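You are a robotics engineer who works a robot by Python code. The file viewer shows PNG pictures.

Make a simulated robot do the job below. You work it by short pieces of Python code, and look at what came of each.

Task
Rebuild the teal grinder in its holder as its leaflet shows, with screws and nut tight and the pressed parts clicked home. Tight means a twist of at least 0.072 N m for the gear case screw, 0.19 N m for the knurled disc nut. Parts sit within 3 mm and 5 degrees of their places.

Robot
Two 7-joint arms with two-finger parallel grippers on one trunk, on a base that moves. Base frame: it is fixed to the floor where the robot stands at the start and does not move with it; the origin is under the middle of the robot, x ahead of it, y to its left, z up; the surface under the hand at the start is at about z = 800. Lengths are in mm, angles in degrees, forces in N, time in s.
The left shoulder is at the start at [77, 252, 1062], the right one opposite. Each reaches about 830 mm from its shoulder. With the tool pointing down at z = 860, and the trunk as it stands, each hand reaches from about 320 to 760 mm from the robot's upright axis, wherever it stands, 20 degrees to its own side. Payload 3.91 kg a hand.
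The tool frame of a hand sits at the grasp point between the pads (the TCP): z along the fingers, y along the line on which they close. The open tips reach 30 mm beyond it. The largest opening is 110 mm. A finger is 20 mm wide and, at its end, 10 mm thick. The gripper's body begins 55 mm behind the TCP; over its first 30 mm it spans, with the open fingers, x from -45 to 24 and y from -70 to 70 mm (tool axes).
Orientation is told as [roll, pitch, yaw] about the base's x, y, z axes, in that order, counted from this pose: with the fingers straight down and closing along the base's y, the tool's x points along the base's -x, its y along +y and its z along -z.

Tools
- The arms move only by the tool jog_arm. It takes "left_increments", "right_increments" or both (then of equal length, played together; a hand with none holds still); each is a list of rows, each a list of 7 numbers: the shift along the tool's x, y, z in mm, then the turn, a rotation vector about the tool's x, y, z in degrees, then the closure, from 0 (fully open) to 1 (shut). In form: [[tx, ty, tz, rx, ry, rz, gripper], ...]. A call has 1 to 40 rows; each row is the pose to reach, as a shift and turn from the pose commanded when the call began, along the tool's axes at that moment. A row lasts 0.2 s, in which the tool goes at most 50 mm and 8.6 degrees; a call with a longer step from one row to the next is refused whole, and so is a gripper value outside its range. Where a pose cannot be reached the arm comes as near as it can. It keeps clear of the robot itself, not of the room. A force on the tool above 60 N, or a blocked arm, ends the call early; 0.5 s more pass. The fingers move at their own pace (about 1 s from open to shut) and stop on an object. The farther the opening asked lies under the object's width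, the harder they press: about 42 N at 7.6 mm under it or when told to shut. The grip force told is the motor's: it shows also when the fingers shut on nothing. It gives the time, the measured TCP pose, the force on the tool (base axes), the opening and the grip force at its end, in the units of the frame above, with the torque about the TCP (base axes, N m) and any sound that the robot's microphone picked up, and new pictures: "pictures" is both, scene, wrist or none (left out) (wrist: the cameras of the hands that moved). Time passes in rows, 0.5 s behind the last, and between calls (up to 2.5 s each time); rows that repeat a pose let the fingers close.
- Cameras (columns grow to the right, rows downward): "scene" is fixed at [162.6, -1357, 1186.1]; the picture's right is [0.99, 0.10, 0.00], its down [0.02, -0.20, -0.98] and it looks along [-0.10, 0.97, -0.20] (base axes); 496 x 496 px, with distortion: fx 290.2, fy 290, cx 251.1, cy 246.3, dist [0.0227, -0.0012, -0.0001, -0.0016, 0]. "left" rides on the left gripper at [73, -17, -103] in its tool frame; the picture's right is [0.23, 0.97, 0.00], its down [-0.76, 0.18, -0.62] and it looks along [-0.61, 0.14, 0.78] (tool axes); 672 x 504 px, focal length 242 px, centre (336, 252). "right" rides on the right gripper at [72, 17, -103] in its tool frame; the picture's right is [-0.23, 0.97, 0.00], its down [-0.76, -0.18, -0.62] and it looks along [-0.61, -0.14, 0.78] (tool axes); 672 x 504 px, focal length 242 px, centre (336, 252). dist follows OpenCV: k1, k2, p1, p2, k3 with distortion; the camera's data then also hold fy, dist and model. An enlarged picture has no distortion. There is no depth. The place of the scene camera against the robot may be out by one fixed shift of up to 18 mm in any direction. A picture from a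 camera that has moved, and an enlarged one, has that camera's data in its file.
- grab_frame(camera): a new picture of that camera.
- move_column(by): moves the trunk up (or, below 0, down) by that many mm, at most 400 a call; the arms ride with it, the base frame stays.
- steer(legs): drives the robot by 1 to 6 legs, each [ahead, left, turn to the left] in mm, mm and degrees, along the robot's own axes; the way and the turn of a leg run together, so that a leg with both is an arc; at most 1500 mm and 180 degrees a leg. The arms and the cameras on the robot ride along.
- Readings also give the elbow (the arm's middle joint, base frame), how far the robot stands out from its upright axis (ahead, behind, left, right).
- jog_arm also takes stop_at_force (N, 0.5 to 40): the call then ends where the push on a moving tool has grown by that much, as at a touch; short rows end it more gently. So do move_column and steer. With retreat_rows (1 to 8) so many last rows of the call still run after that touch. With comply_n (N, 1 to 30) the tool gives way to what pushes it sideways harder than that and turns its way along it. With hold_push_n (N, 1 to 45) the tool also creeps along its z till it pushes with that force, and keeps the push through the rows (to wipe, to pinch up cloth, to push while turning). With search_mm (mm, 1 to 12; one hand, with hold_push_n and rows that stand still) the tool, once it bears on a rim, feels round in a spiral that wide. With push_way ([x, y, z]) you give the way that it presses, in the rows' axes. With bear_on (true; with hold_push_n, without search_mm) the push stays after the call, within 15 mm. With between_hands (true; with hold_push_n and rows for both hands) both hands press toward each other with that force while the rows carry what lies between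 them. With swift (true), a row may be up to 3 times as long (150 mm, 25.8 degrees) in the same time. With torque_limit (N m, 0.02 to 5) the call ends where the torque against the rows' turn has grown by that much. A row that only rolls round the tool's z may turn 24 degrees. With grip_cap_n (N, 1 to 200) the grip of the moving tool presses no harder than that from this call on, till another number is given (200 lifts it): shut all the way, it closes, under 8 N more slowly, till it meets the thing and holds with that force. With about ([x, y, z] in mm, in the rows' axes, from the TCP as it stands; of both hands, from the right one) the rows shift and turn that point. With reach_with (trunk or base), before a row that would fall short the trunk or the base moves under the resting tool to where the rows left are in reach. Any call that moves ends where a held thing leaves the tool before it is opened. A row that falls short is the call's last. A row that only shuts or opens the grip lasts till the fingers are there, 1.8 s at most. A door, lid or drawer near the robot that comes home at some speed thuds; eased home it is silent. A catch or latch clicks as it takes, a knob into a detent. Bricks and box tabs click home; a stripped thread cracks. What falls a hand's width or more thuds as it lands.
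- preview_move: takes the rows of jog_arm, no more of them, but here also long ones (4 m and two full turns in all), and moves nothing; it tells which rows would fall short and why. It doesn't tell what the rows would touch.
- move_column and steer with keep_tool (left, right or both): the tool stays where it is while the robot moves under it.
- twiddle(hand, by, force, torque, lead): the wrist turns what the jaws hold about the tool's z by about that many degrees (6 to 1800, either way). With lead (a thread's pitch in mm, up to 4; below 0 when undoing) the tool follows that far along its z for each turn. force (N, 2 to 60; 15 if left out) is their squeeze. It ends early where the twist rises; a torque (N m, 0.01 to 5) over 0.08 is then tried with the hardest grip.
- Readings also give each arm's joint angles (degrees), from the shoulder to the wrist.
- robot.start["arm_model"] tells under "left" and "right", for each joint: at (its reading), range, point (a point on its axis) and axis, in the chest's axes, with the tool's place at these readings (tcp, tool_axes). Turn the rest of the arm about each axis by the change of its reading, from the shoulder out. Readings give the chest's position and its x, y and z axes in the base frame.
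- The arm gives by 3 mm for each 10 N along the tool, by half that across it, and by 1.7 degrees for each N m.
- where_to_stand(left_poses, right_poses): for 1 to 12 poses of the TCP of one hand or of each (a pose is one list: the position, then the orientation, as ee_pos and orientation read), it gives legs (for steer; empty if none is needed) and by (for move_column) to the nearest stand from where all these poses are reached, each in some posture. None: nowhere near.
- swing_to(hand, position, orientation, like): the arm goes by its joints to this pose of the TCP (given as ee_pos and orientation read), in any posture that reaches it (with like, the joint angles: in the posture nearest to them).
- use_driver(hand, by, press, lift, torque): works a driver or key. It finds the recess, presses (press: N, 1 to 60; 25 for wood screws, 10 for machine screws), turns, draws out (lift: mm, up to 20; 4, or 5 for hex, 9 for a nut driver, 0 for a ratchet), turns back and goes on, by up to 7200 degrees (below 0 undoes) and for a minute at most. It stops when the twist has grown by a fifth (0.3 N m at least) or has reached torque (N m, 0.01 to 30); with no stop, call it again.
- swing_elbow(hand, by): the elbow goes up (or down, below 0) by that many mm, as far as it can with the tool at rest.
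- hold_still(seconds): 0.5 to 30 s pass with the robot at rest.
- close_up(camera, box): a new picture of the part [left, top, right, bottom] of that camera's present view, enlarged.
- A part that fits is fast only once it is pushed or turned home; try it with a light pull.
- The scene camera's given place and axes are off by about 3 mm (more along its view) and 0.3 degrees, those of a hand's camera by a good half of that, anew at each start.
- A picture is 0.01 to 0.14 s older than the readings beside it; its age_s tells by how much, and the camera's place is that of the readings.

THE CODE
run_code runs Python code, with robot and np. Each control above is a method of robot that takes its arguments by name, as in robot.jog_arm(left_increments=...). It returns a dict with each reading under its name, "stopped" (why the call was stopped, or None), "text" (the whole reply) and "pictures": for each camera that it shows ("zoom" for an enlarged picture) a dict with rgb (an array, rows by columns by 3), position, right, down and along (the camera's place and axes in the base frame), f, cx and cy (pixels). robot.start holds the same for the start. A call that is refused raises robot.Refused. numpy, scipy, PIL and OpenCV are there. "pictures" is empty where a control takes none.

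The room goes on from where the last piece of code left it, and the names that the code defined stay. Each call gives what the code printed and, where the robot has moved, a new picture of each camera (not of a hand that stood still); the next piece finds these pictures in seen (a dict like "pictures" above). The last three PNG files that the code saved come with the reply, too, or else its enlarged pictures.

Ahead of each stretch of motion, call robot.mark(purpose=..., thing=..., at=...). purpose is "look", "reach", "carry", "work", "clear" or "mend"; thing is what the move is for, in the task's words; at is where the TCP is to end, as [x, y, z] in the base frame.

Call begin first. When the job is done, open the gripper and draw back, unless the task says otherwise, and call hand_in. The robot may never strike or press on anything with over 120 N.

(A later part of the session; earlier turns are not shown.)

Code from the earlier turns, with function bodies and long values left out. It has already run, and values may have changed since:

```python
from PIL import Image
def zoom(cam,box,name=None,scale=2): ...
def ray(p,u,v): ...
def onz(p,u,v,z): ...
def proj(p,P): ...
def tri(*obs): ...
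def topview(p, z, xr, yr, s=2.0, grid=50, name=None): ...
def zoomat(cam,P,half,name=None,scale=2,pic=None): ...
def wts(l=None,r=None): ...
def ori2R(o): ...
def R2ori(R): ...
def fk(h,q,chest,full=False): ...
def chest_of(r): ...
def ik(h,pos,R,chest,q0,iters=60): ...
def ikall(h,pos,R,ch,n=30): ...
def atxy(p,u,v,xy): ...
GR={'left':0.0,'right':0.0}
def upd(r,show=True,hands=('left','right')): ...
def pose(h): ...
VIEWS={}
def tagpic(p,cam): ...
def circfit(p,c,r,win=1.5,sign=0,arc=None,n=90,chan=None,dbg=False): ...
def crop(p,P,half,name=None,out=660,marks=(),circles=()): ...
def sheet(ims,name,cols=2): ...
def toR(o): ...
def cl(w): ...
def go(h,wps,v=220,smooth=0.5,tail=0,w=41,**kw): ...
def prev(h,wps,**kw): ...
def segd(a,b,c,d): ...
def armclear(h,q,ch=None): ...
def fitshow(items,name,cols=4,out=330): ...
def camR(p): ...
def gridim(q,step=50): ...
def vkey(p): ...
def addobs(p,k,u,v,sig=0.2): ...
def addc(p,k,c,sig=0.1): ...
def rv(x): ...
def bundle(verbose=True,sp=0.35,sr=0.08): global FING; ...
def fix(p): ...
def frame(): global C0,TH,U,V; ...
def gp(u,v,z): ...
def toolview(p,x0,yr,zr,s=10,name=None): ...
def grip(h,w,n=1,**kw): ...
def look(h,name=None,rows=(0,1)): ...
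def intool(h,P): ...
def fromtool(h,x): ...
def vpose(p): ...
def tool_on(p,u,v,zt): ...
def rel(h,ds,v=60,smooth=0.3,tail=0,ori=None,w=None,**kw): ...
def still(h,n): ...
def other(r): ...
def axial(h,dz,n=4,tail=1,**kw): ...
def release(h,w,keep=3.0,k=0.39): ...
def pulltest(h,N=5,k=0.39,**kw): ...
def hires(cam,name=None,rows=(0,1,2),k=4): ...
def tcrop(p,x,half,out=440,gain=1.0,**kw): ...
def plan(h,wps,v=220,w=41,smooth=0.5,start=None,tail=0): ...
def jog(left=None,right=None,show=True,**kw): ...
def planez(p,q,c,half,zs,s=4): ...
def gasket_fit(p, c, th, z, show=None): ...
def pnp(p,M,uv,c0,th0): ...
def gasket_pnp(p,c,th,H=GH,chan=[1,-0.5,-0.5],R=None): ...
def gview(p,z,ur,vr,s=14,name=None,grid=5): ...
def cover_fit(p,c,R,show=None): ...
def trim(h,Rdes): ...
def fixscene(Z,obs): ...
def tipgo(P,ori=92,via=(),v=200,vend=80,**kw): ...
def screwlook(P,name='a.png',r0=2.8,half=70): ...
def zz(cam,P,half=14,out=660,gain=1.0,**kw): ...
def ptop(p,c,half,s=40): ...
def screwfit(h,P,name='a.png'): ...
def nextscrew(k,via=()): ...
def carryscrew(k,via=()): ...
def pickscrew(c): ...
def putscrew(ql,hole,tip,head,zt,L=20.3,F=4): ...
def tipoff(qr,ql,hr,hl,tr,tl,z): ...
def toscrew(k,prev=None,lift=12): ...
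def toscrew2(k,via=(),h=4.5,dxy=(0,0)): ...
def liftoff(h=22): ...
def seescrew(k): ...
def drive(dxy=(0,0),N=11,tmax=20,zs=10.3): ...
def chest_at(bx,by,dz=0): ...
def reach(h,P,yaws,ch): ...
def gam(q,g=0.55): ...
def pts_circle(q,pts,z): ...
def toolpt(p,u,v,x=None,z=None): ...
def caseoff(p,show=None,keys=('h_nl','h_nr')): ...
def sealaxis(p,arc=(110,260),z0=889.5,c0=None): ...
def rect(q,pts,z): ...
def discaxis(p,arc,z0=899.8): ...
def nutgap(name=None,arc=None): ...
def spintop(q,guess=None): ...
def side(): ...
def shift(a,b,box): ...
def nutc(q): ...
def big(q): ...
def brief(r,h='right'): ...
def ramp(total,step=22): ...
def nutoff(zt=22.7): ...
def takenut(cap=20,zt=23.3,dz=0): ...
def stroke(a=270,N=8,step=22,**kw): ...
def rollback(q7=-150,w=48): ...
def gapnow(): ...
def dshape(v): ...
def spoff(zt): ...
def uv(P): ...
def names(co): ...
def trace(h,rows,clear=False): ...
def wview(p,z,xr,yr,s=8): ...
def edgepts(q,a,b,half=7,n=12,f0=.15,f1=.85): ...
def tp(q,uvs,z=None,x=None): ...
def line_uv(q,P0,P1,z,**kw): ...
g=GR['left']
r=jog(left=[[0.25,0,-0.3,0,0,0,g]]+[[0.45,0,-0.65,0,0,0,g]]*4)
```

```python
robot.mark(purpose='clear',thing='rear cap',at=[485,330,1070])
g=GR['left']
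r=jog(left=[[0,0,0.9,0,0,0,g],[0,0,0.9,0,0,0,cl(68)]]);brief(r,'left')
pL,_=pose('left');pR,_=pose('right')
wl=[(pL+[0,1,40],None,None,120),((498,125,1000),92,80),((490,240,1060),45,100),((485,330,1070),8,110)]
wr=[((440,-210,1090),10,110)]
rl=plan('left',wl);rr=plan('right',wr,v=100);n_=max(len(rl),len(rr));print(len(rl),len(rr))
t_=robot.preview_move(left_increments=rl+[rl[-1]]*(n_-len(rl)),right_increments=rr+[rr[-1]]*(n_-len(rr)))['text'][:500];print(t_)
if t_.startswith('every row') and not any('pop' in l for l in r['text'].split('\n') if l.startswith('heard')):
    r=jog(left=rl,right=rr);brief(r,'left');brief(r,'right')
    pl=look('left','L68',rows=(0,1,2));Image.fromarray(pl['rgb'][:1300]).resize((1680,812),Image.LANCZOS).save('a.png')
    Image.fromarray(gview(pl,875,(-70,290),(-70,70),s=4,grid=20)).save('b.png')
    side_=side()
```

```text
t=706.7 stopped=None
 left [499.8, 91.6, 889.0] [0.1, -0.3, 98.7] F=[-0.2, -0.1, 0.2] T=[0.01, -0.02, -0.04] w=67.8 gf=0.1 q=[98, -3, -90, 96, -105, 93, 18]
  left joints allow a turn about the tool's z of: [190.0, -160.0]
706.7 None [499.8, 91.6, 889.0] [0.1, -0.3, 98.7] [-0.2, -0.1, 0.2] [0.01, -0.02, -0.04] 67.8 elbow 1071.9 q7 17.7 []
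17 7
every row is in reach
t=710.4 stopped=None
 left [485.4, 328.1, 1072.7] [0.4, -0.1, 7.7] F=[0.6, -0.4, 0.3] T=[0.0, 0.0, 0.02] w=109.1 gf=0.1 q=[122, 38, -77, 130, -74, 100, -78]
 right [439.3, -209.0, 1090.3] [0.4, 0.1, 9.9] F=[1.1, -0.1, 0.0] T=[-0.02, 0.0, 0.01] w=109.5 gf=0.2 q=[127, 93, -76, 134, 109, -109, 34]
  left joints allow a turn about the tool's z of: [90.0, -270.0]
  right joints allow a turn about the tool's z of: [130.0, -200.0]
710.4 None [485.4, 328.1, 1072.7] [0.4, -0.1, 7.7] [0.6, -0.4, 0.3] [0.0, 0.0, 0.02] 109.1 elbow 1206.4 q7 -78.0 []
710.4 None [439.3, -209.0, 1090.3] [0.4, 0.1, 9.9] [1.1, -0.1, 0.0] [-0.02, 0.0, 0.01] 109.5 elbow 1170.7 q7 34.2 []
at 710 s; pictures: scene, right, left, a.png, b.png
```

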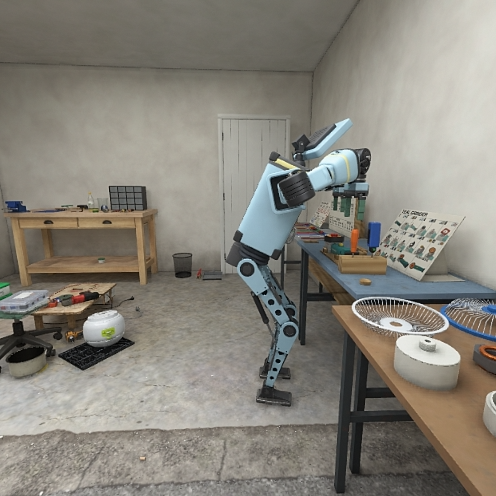

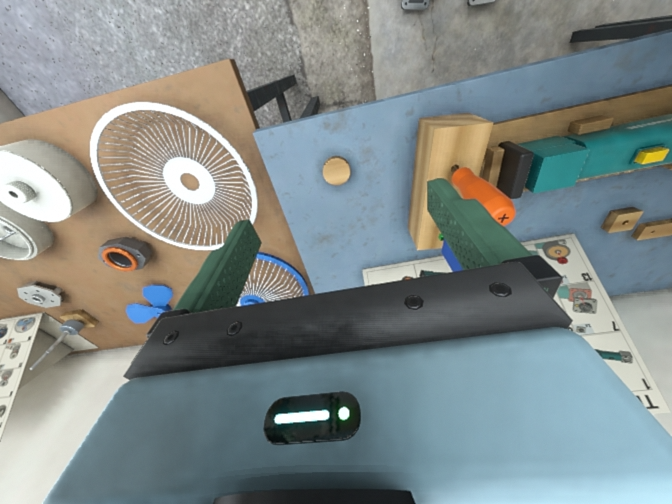

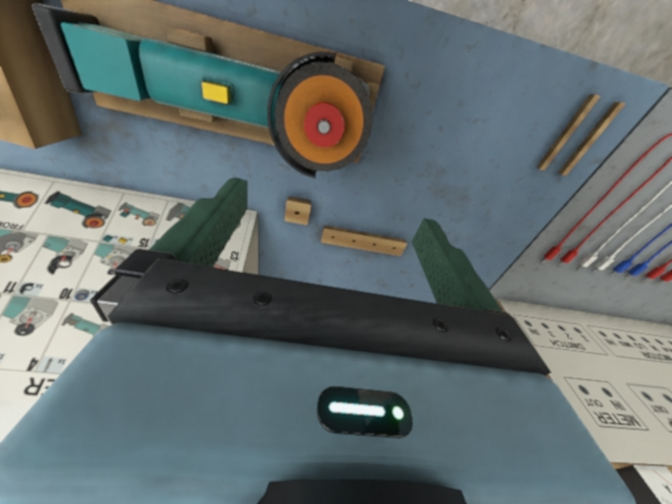

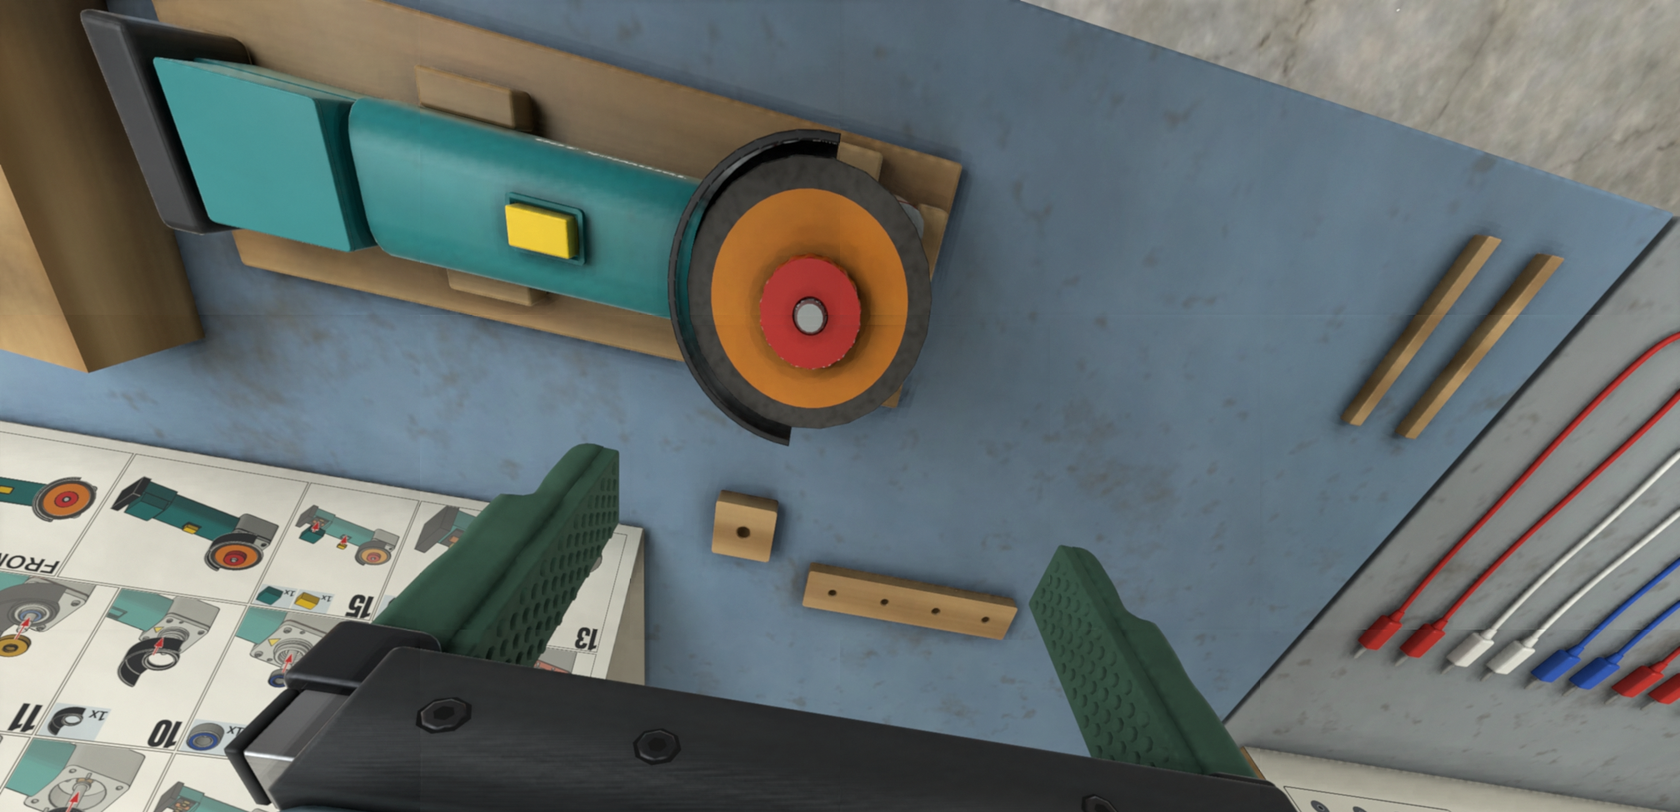

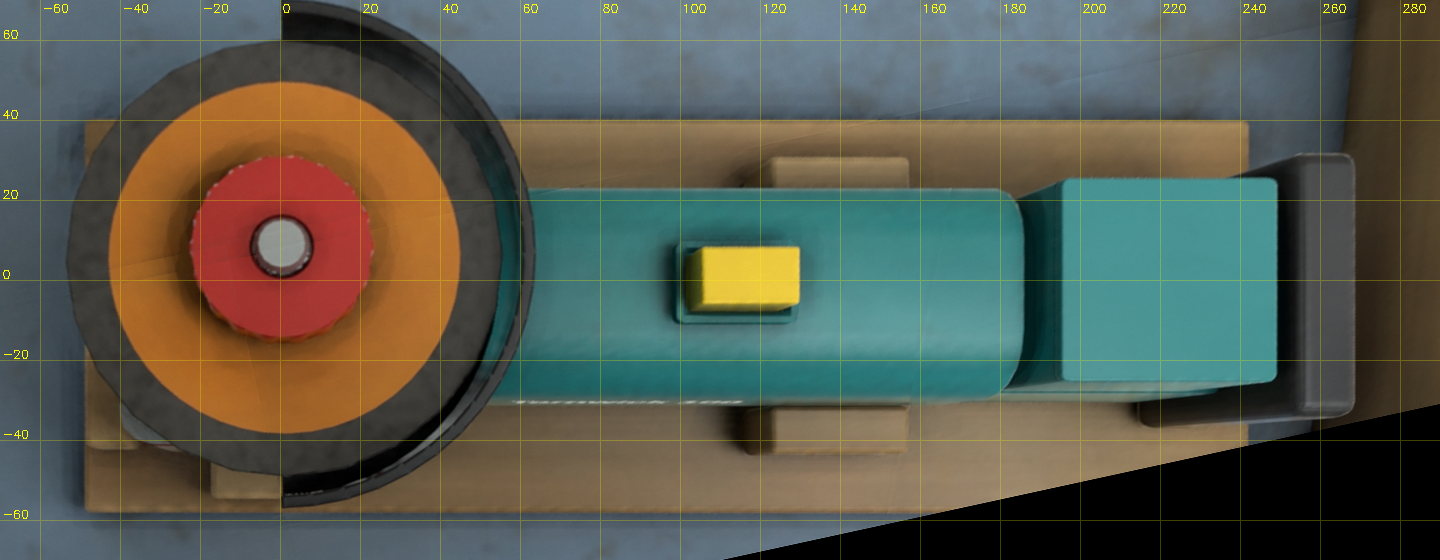

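```python
z1=robot.close_up(camera='scene',box=[320,205,400,285])['pictures']['zoom']['rgb']
z2=robot.close_up(camera='right',box=[390,90,672,300])['pictures']['zoom']['rgb']
Image.fromarray(z1).resize((900,900),Image.LANCZOS).save('a.png');Image.fromarray(z2).save('b.png')
pr=look('right','R41',rows=(0,1,2))
Image.fromarray(np.hstack([wview(pr,799,(380,760),(-330,30),2),wview(VIEWS['R18'],799,(380,760),(-330,30),2)])).save('c.png')
```

```text
at 710 s; pictures: a.png, b.png, c.png
```

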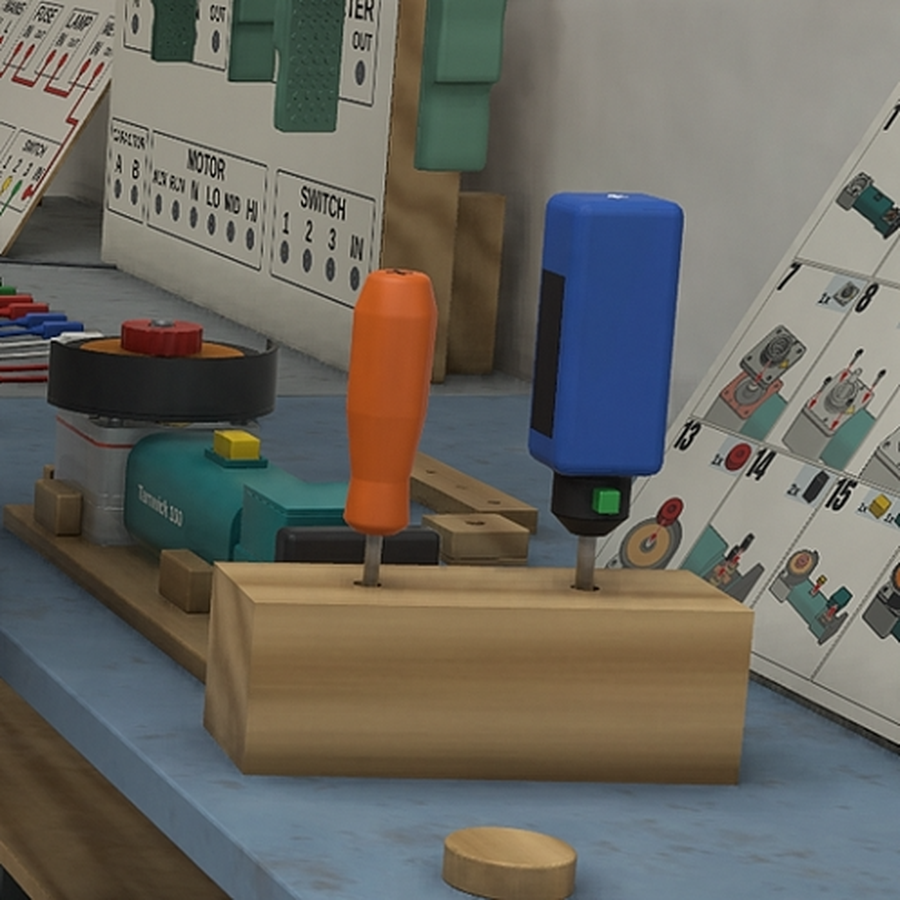

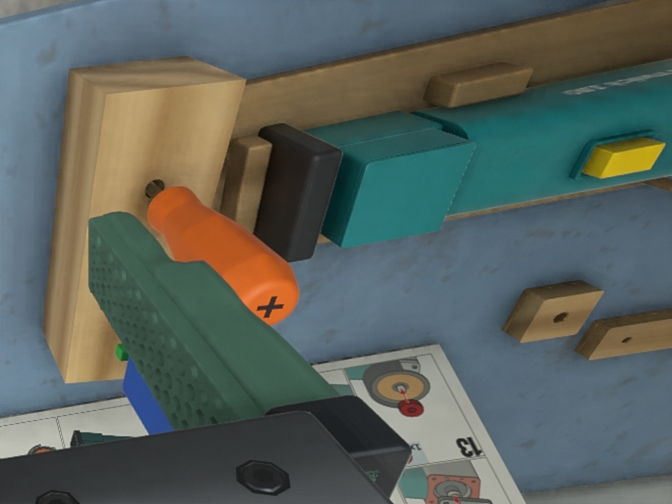

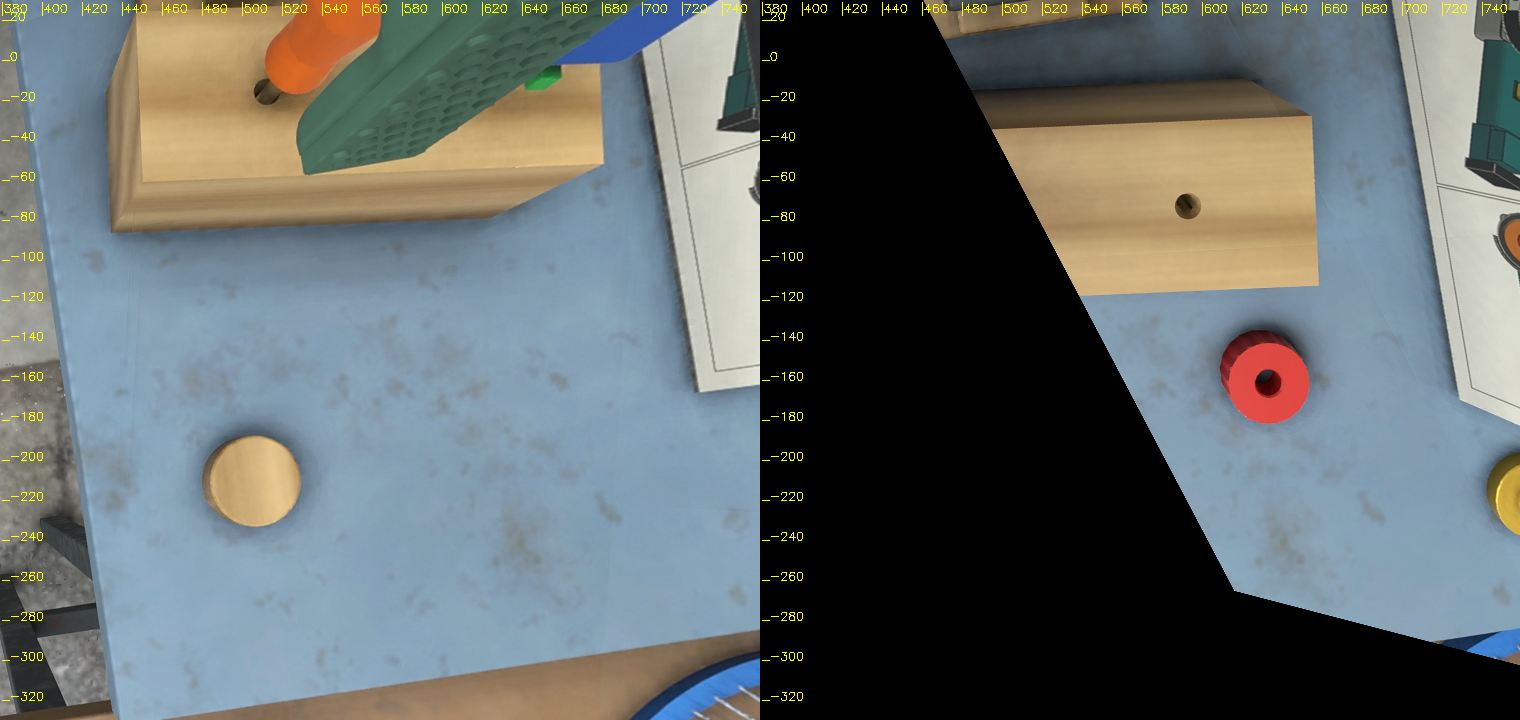

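Request:
hand_in()

```text
Handed in.
```

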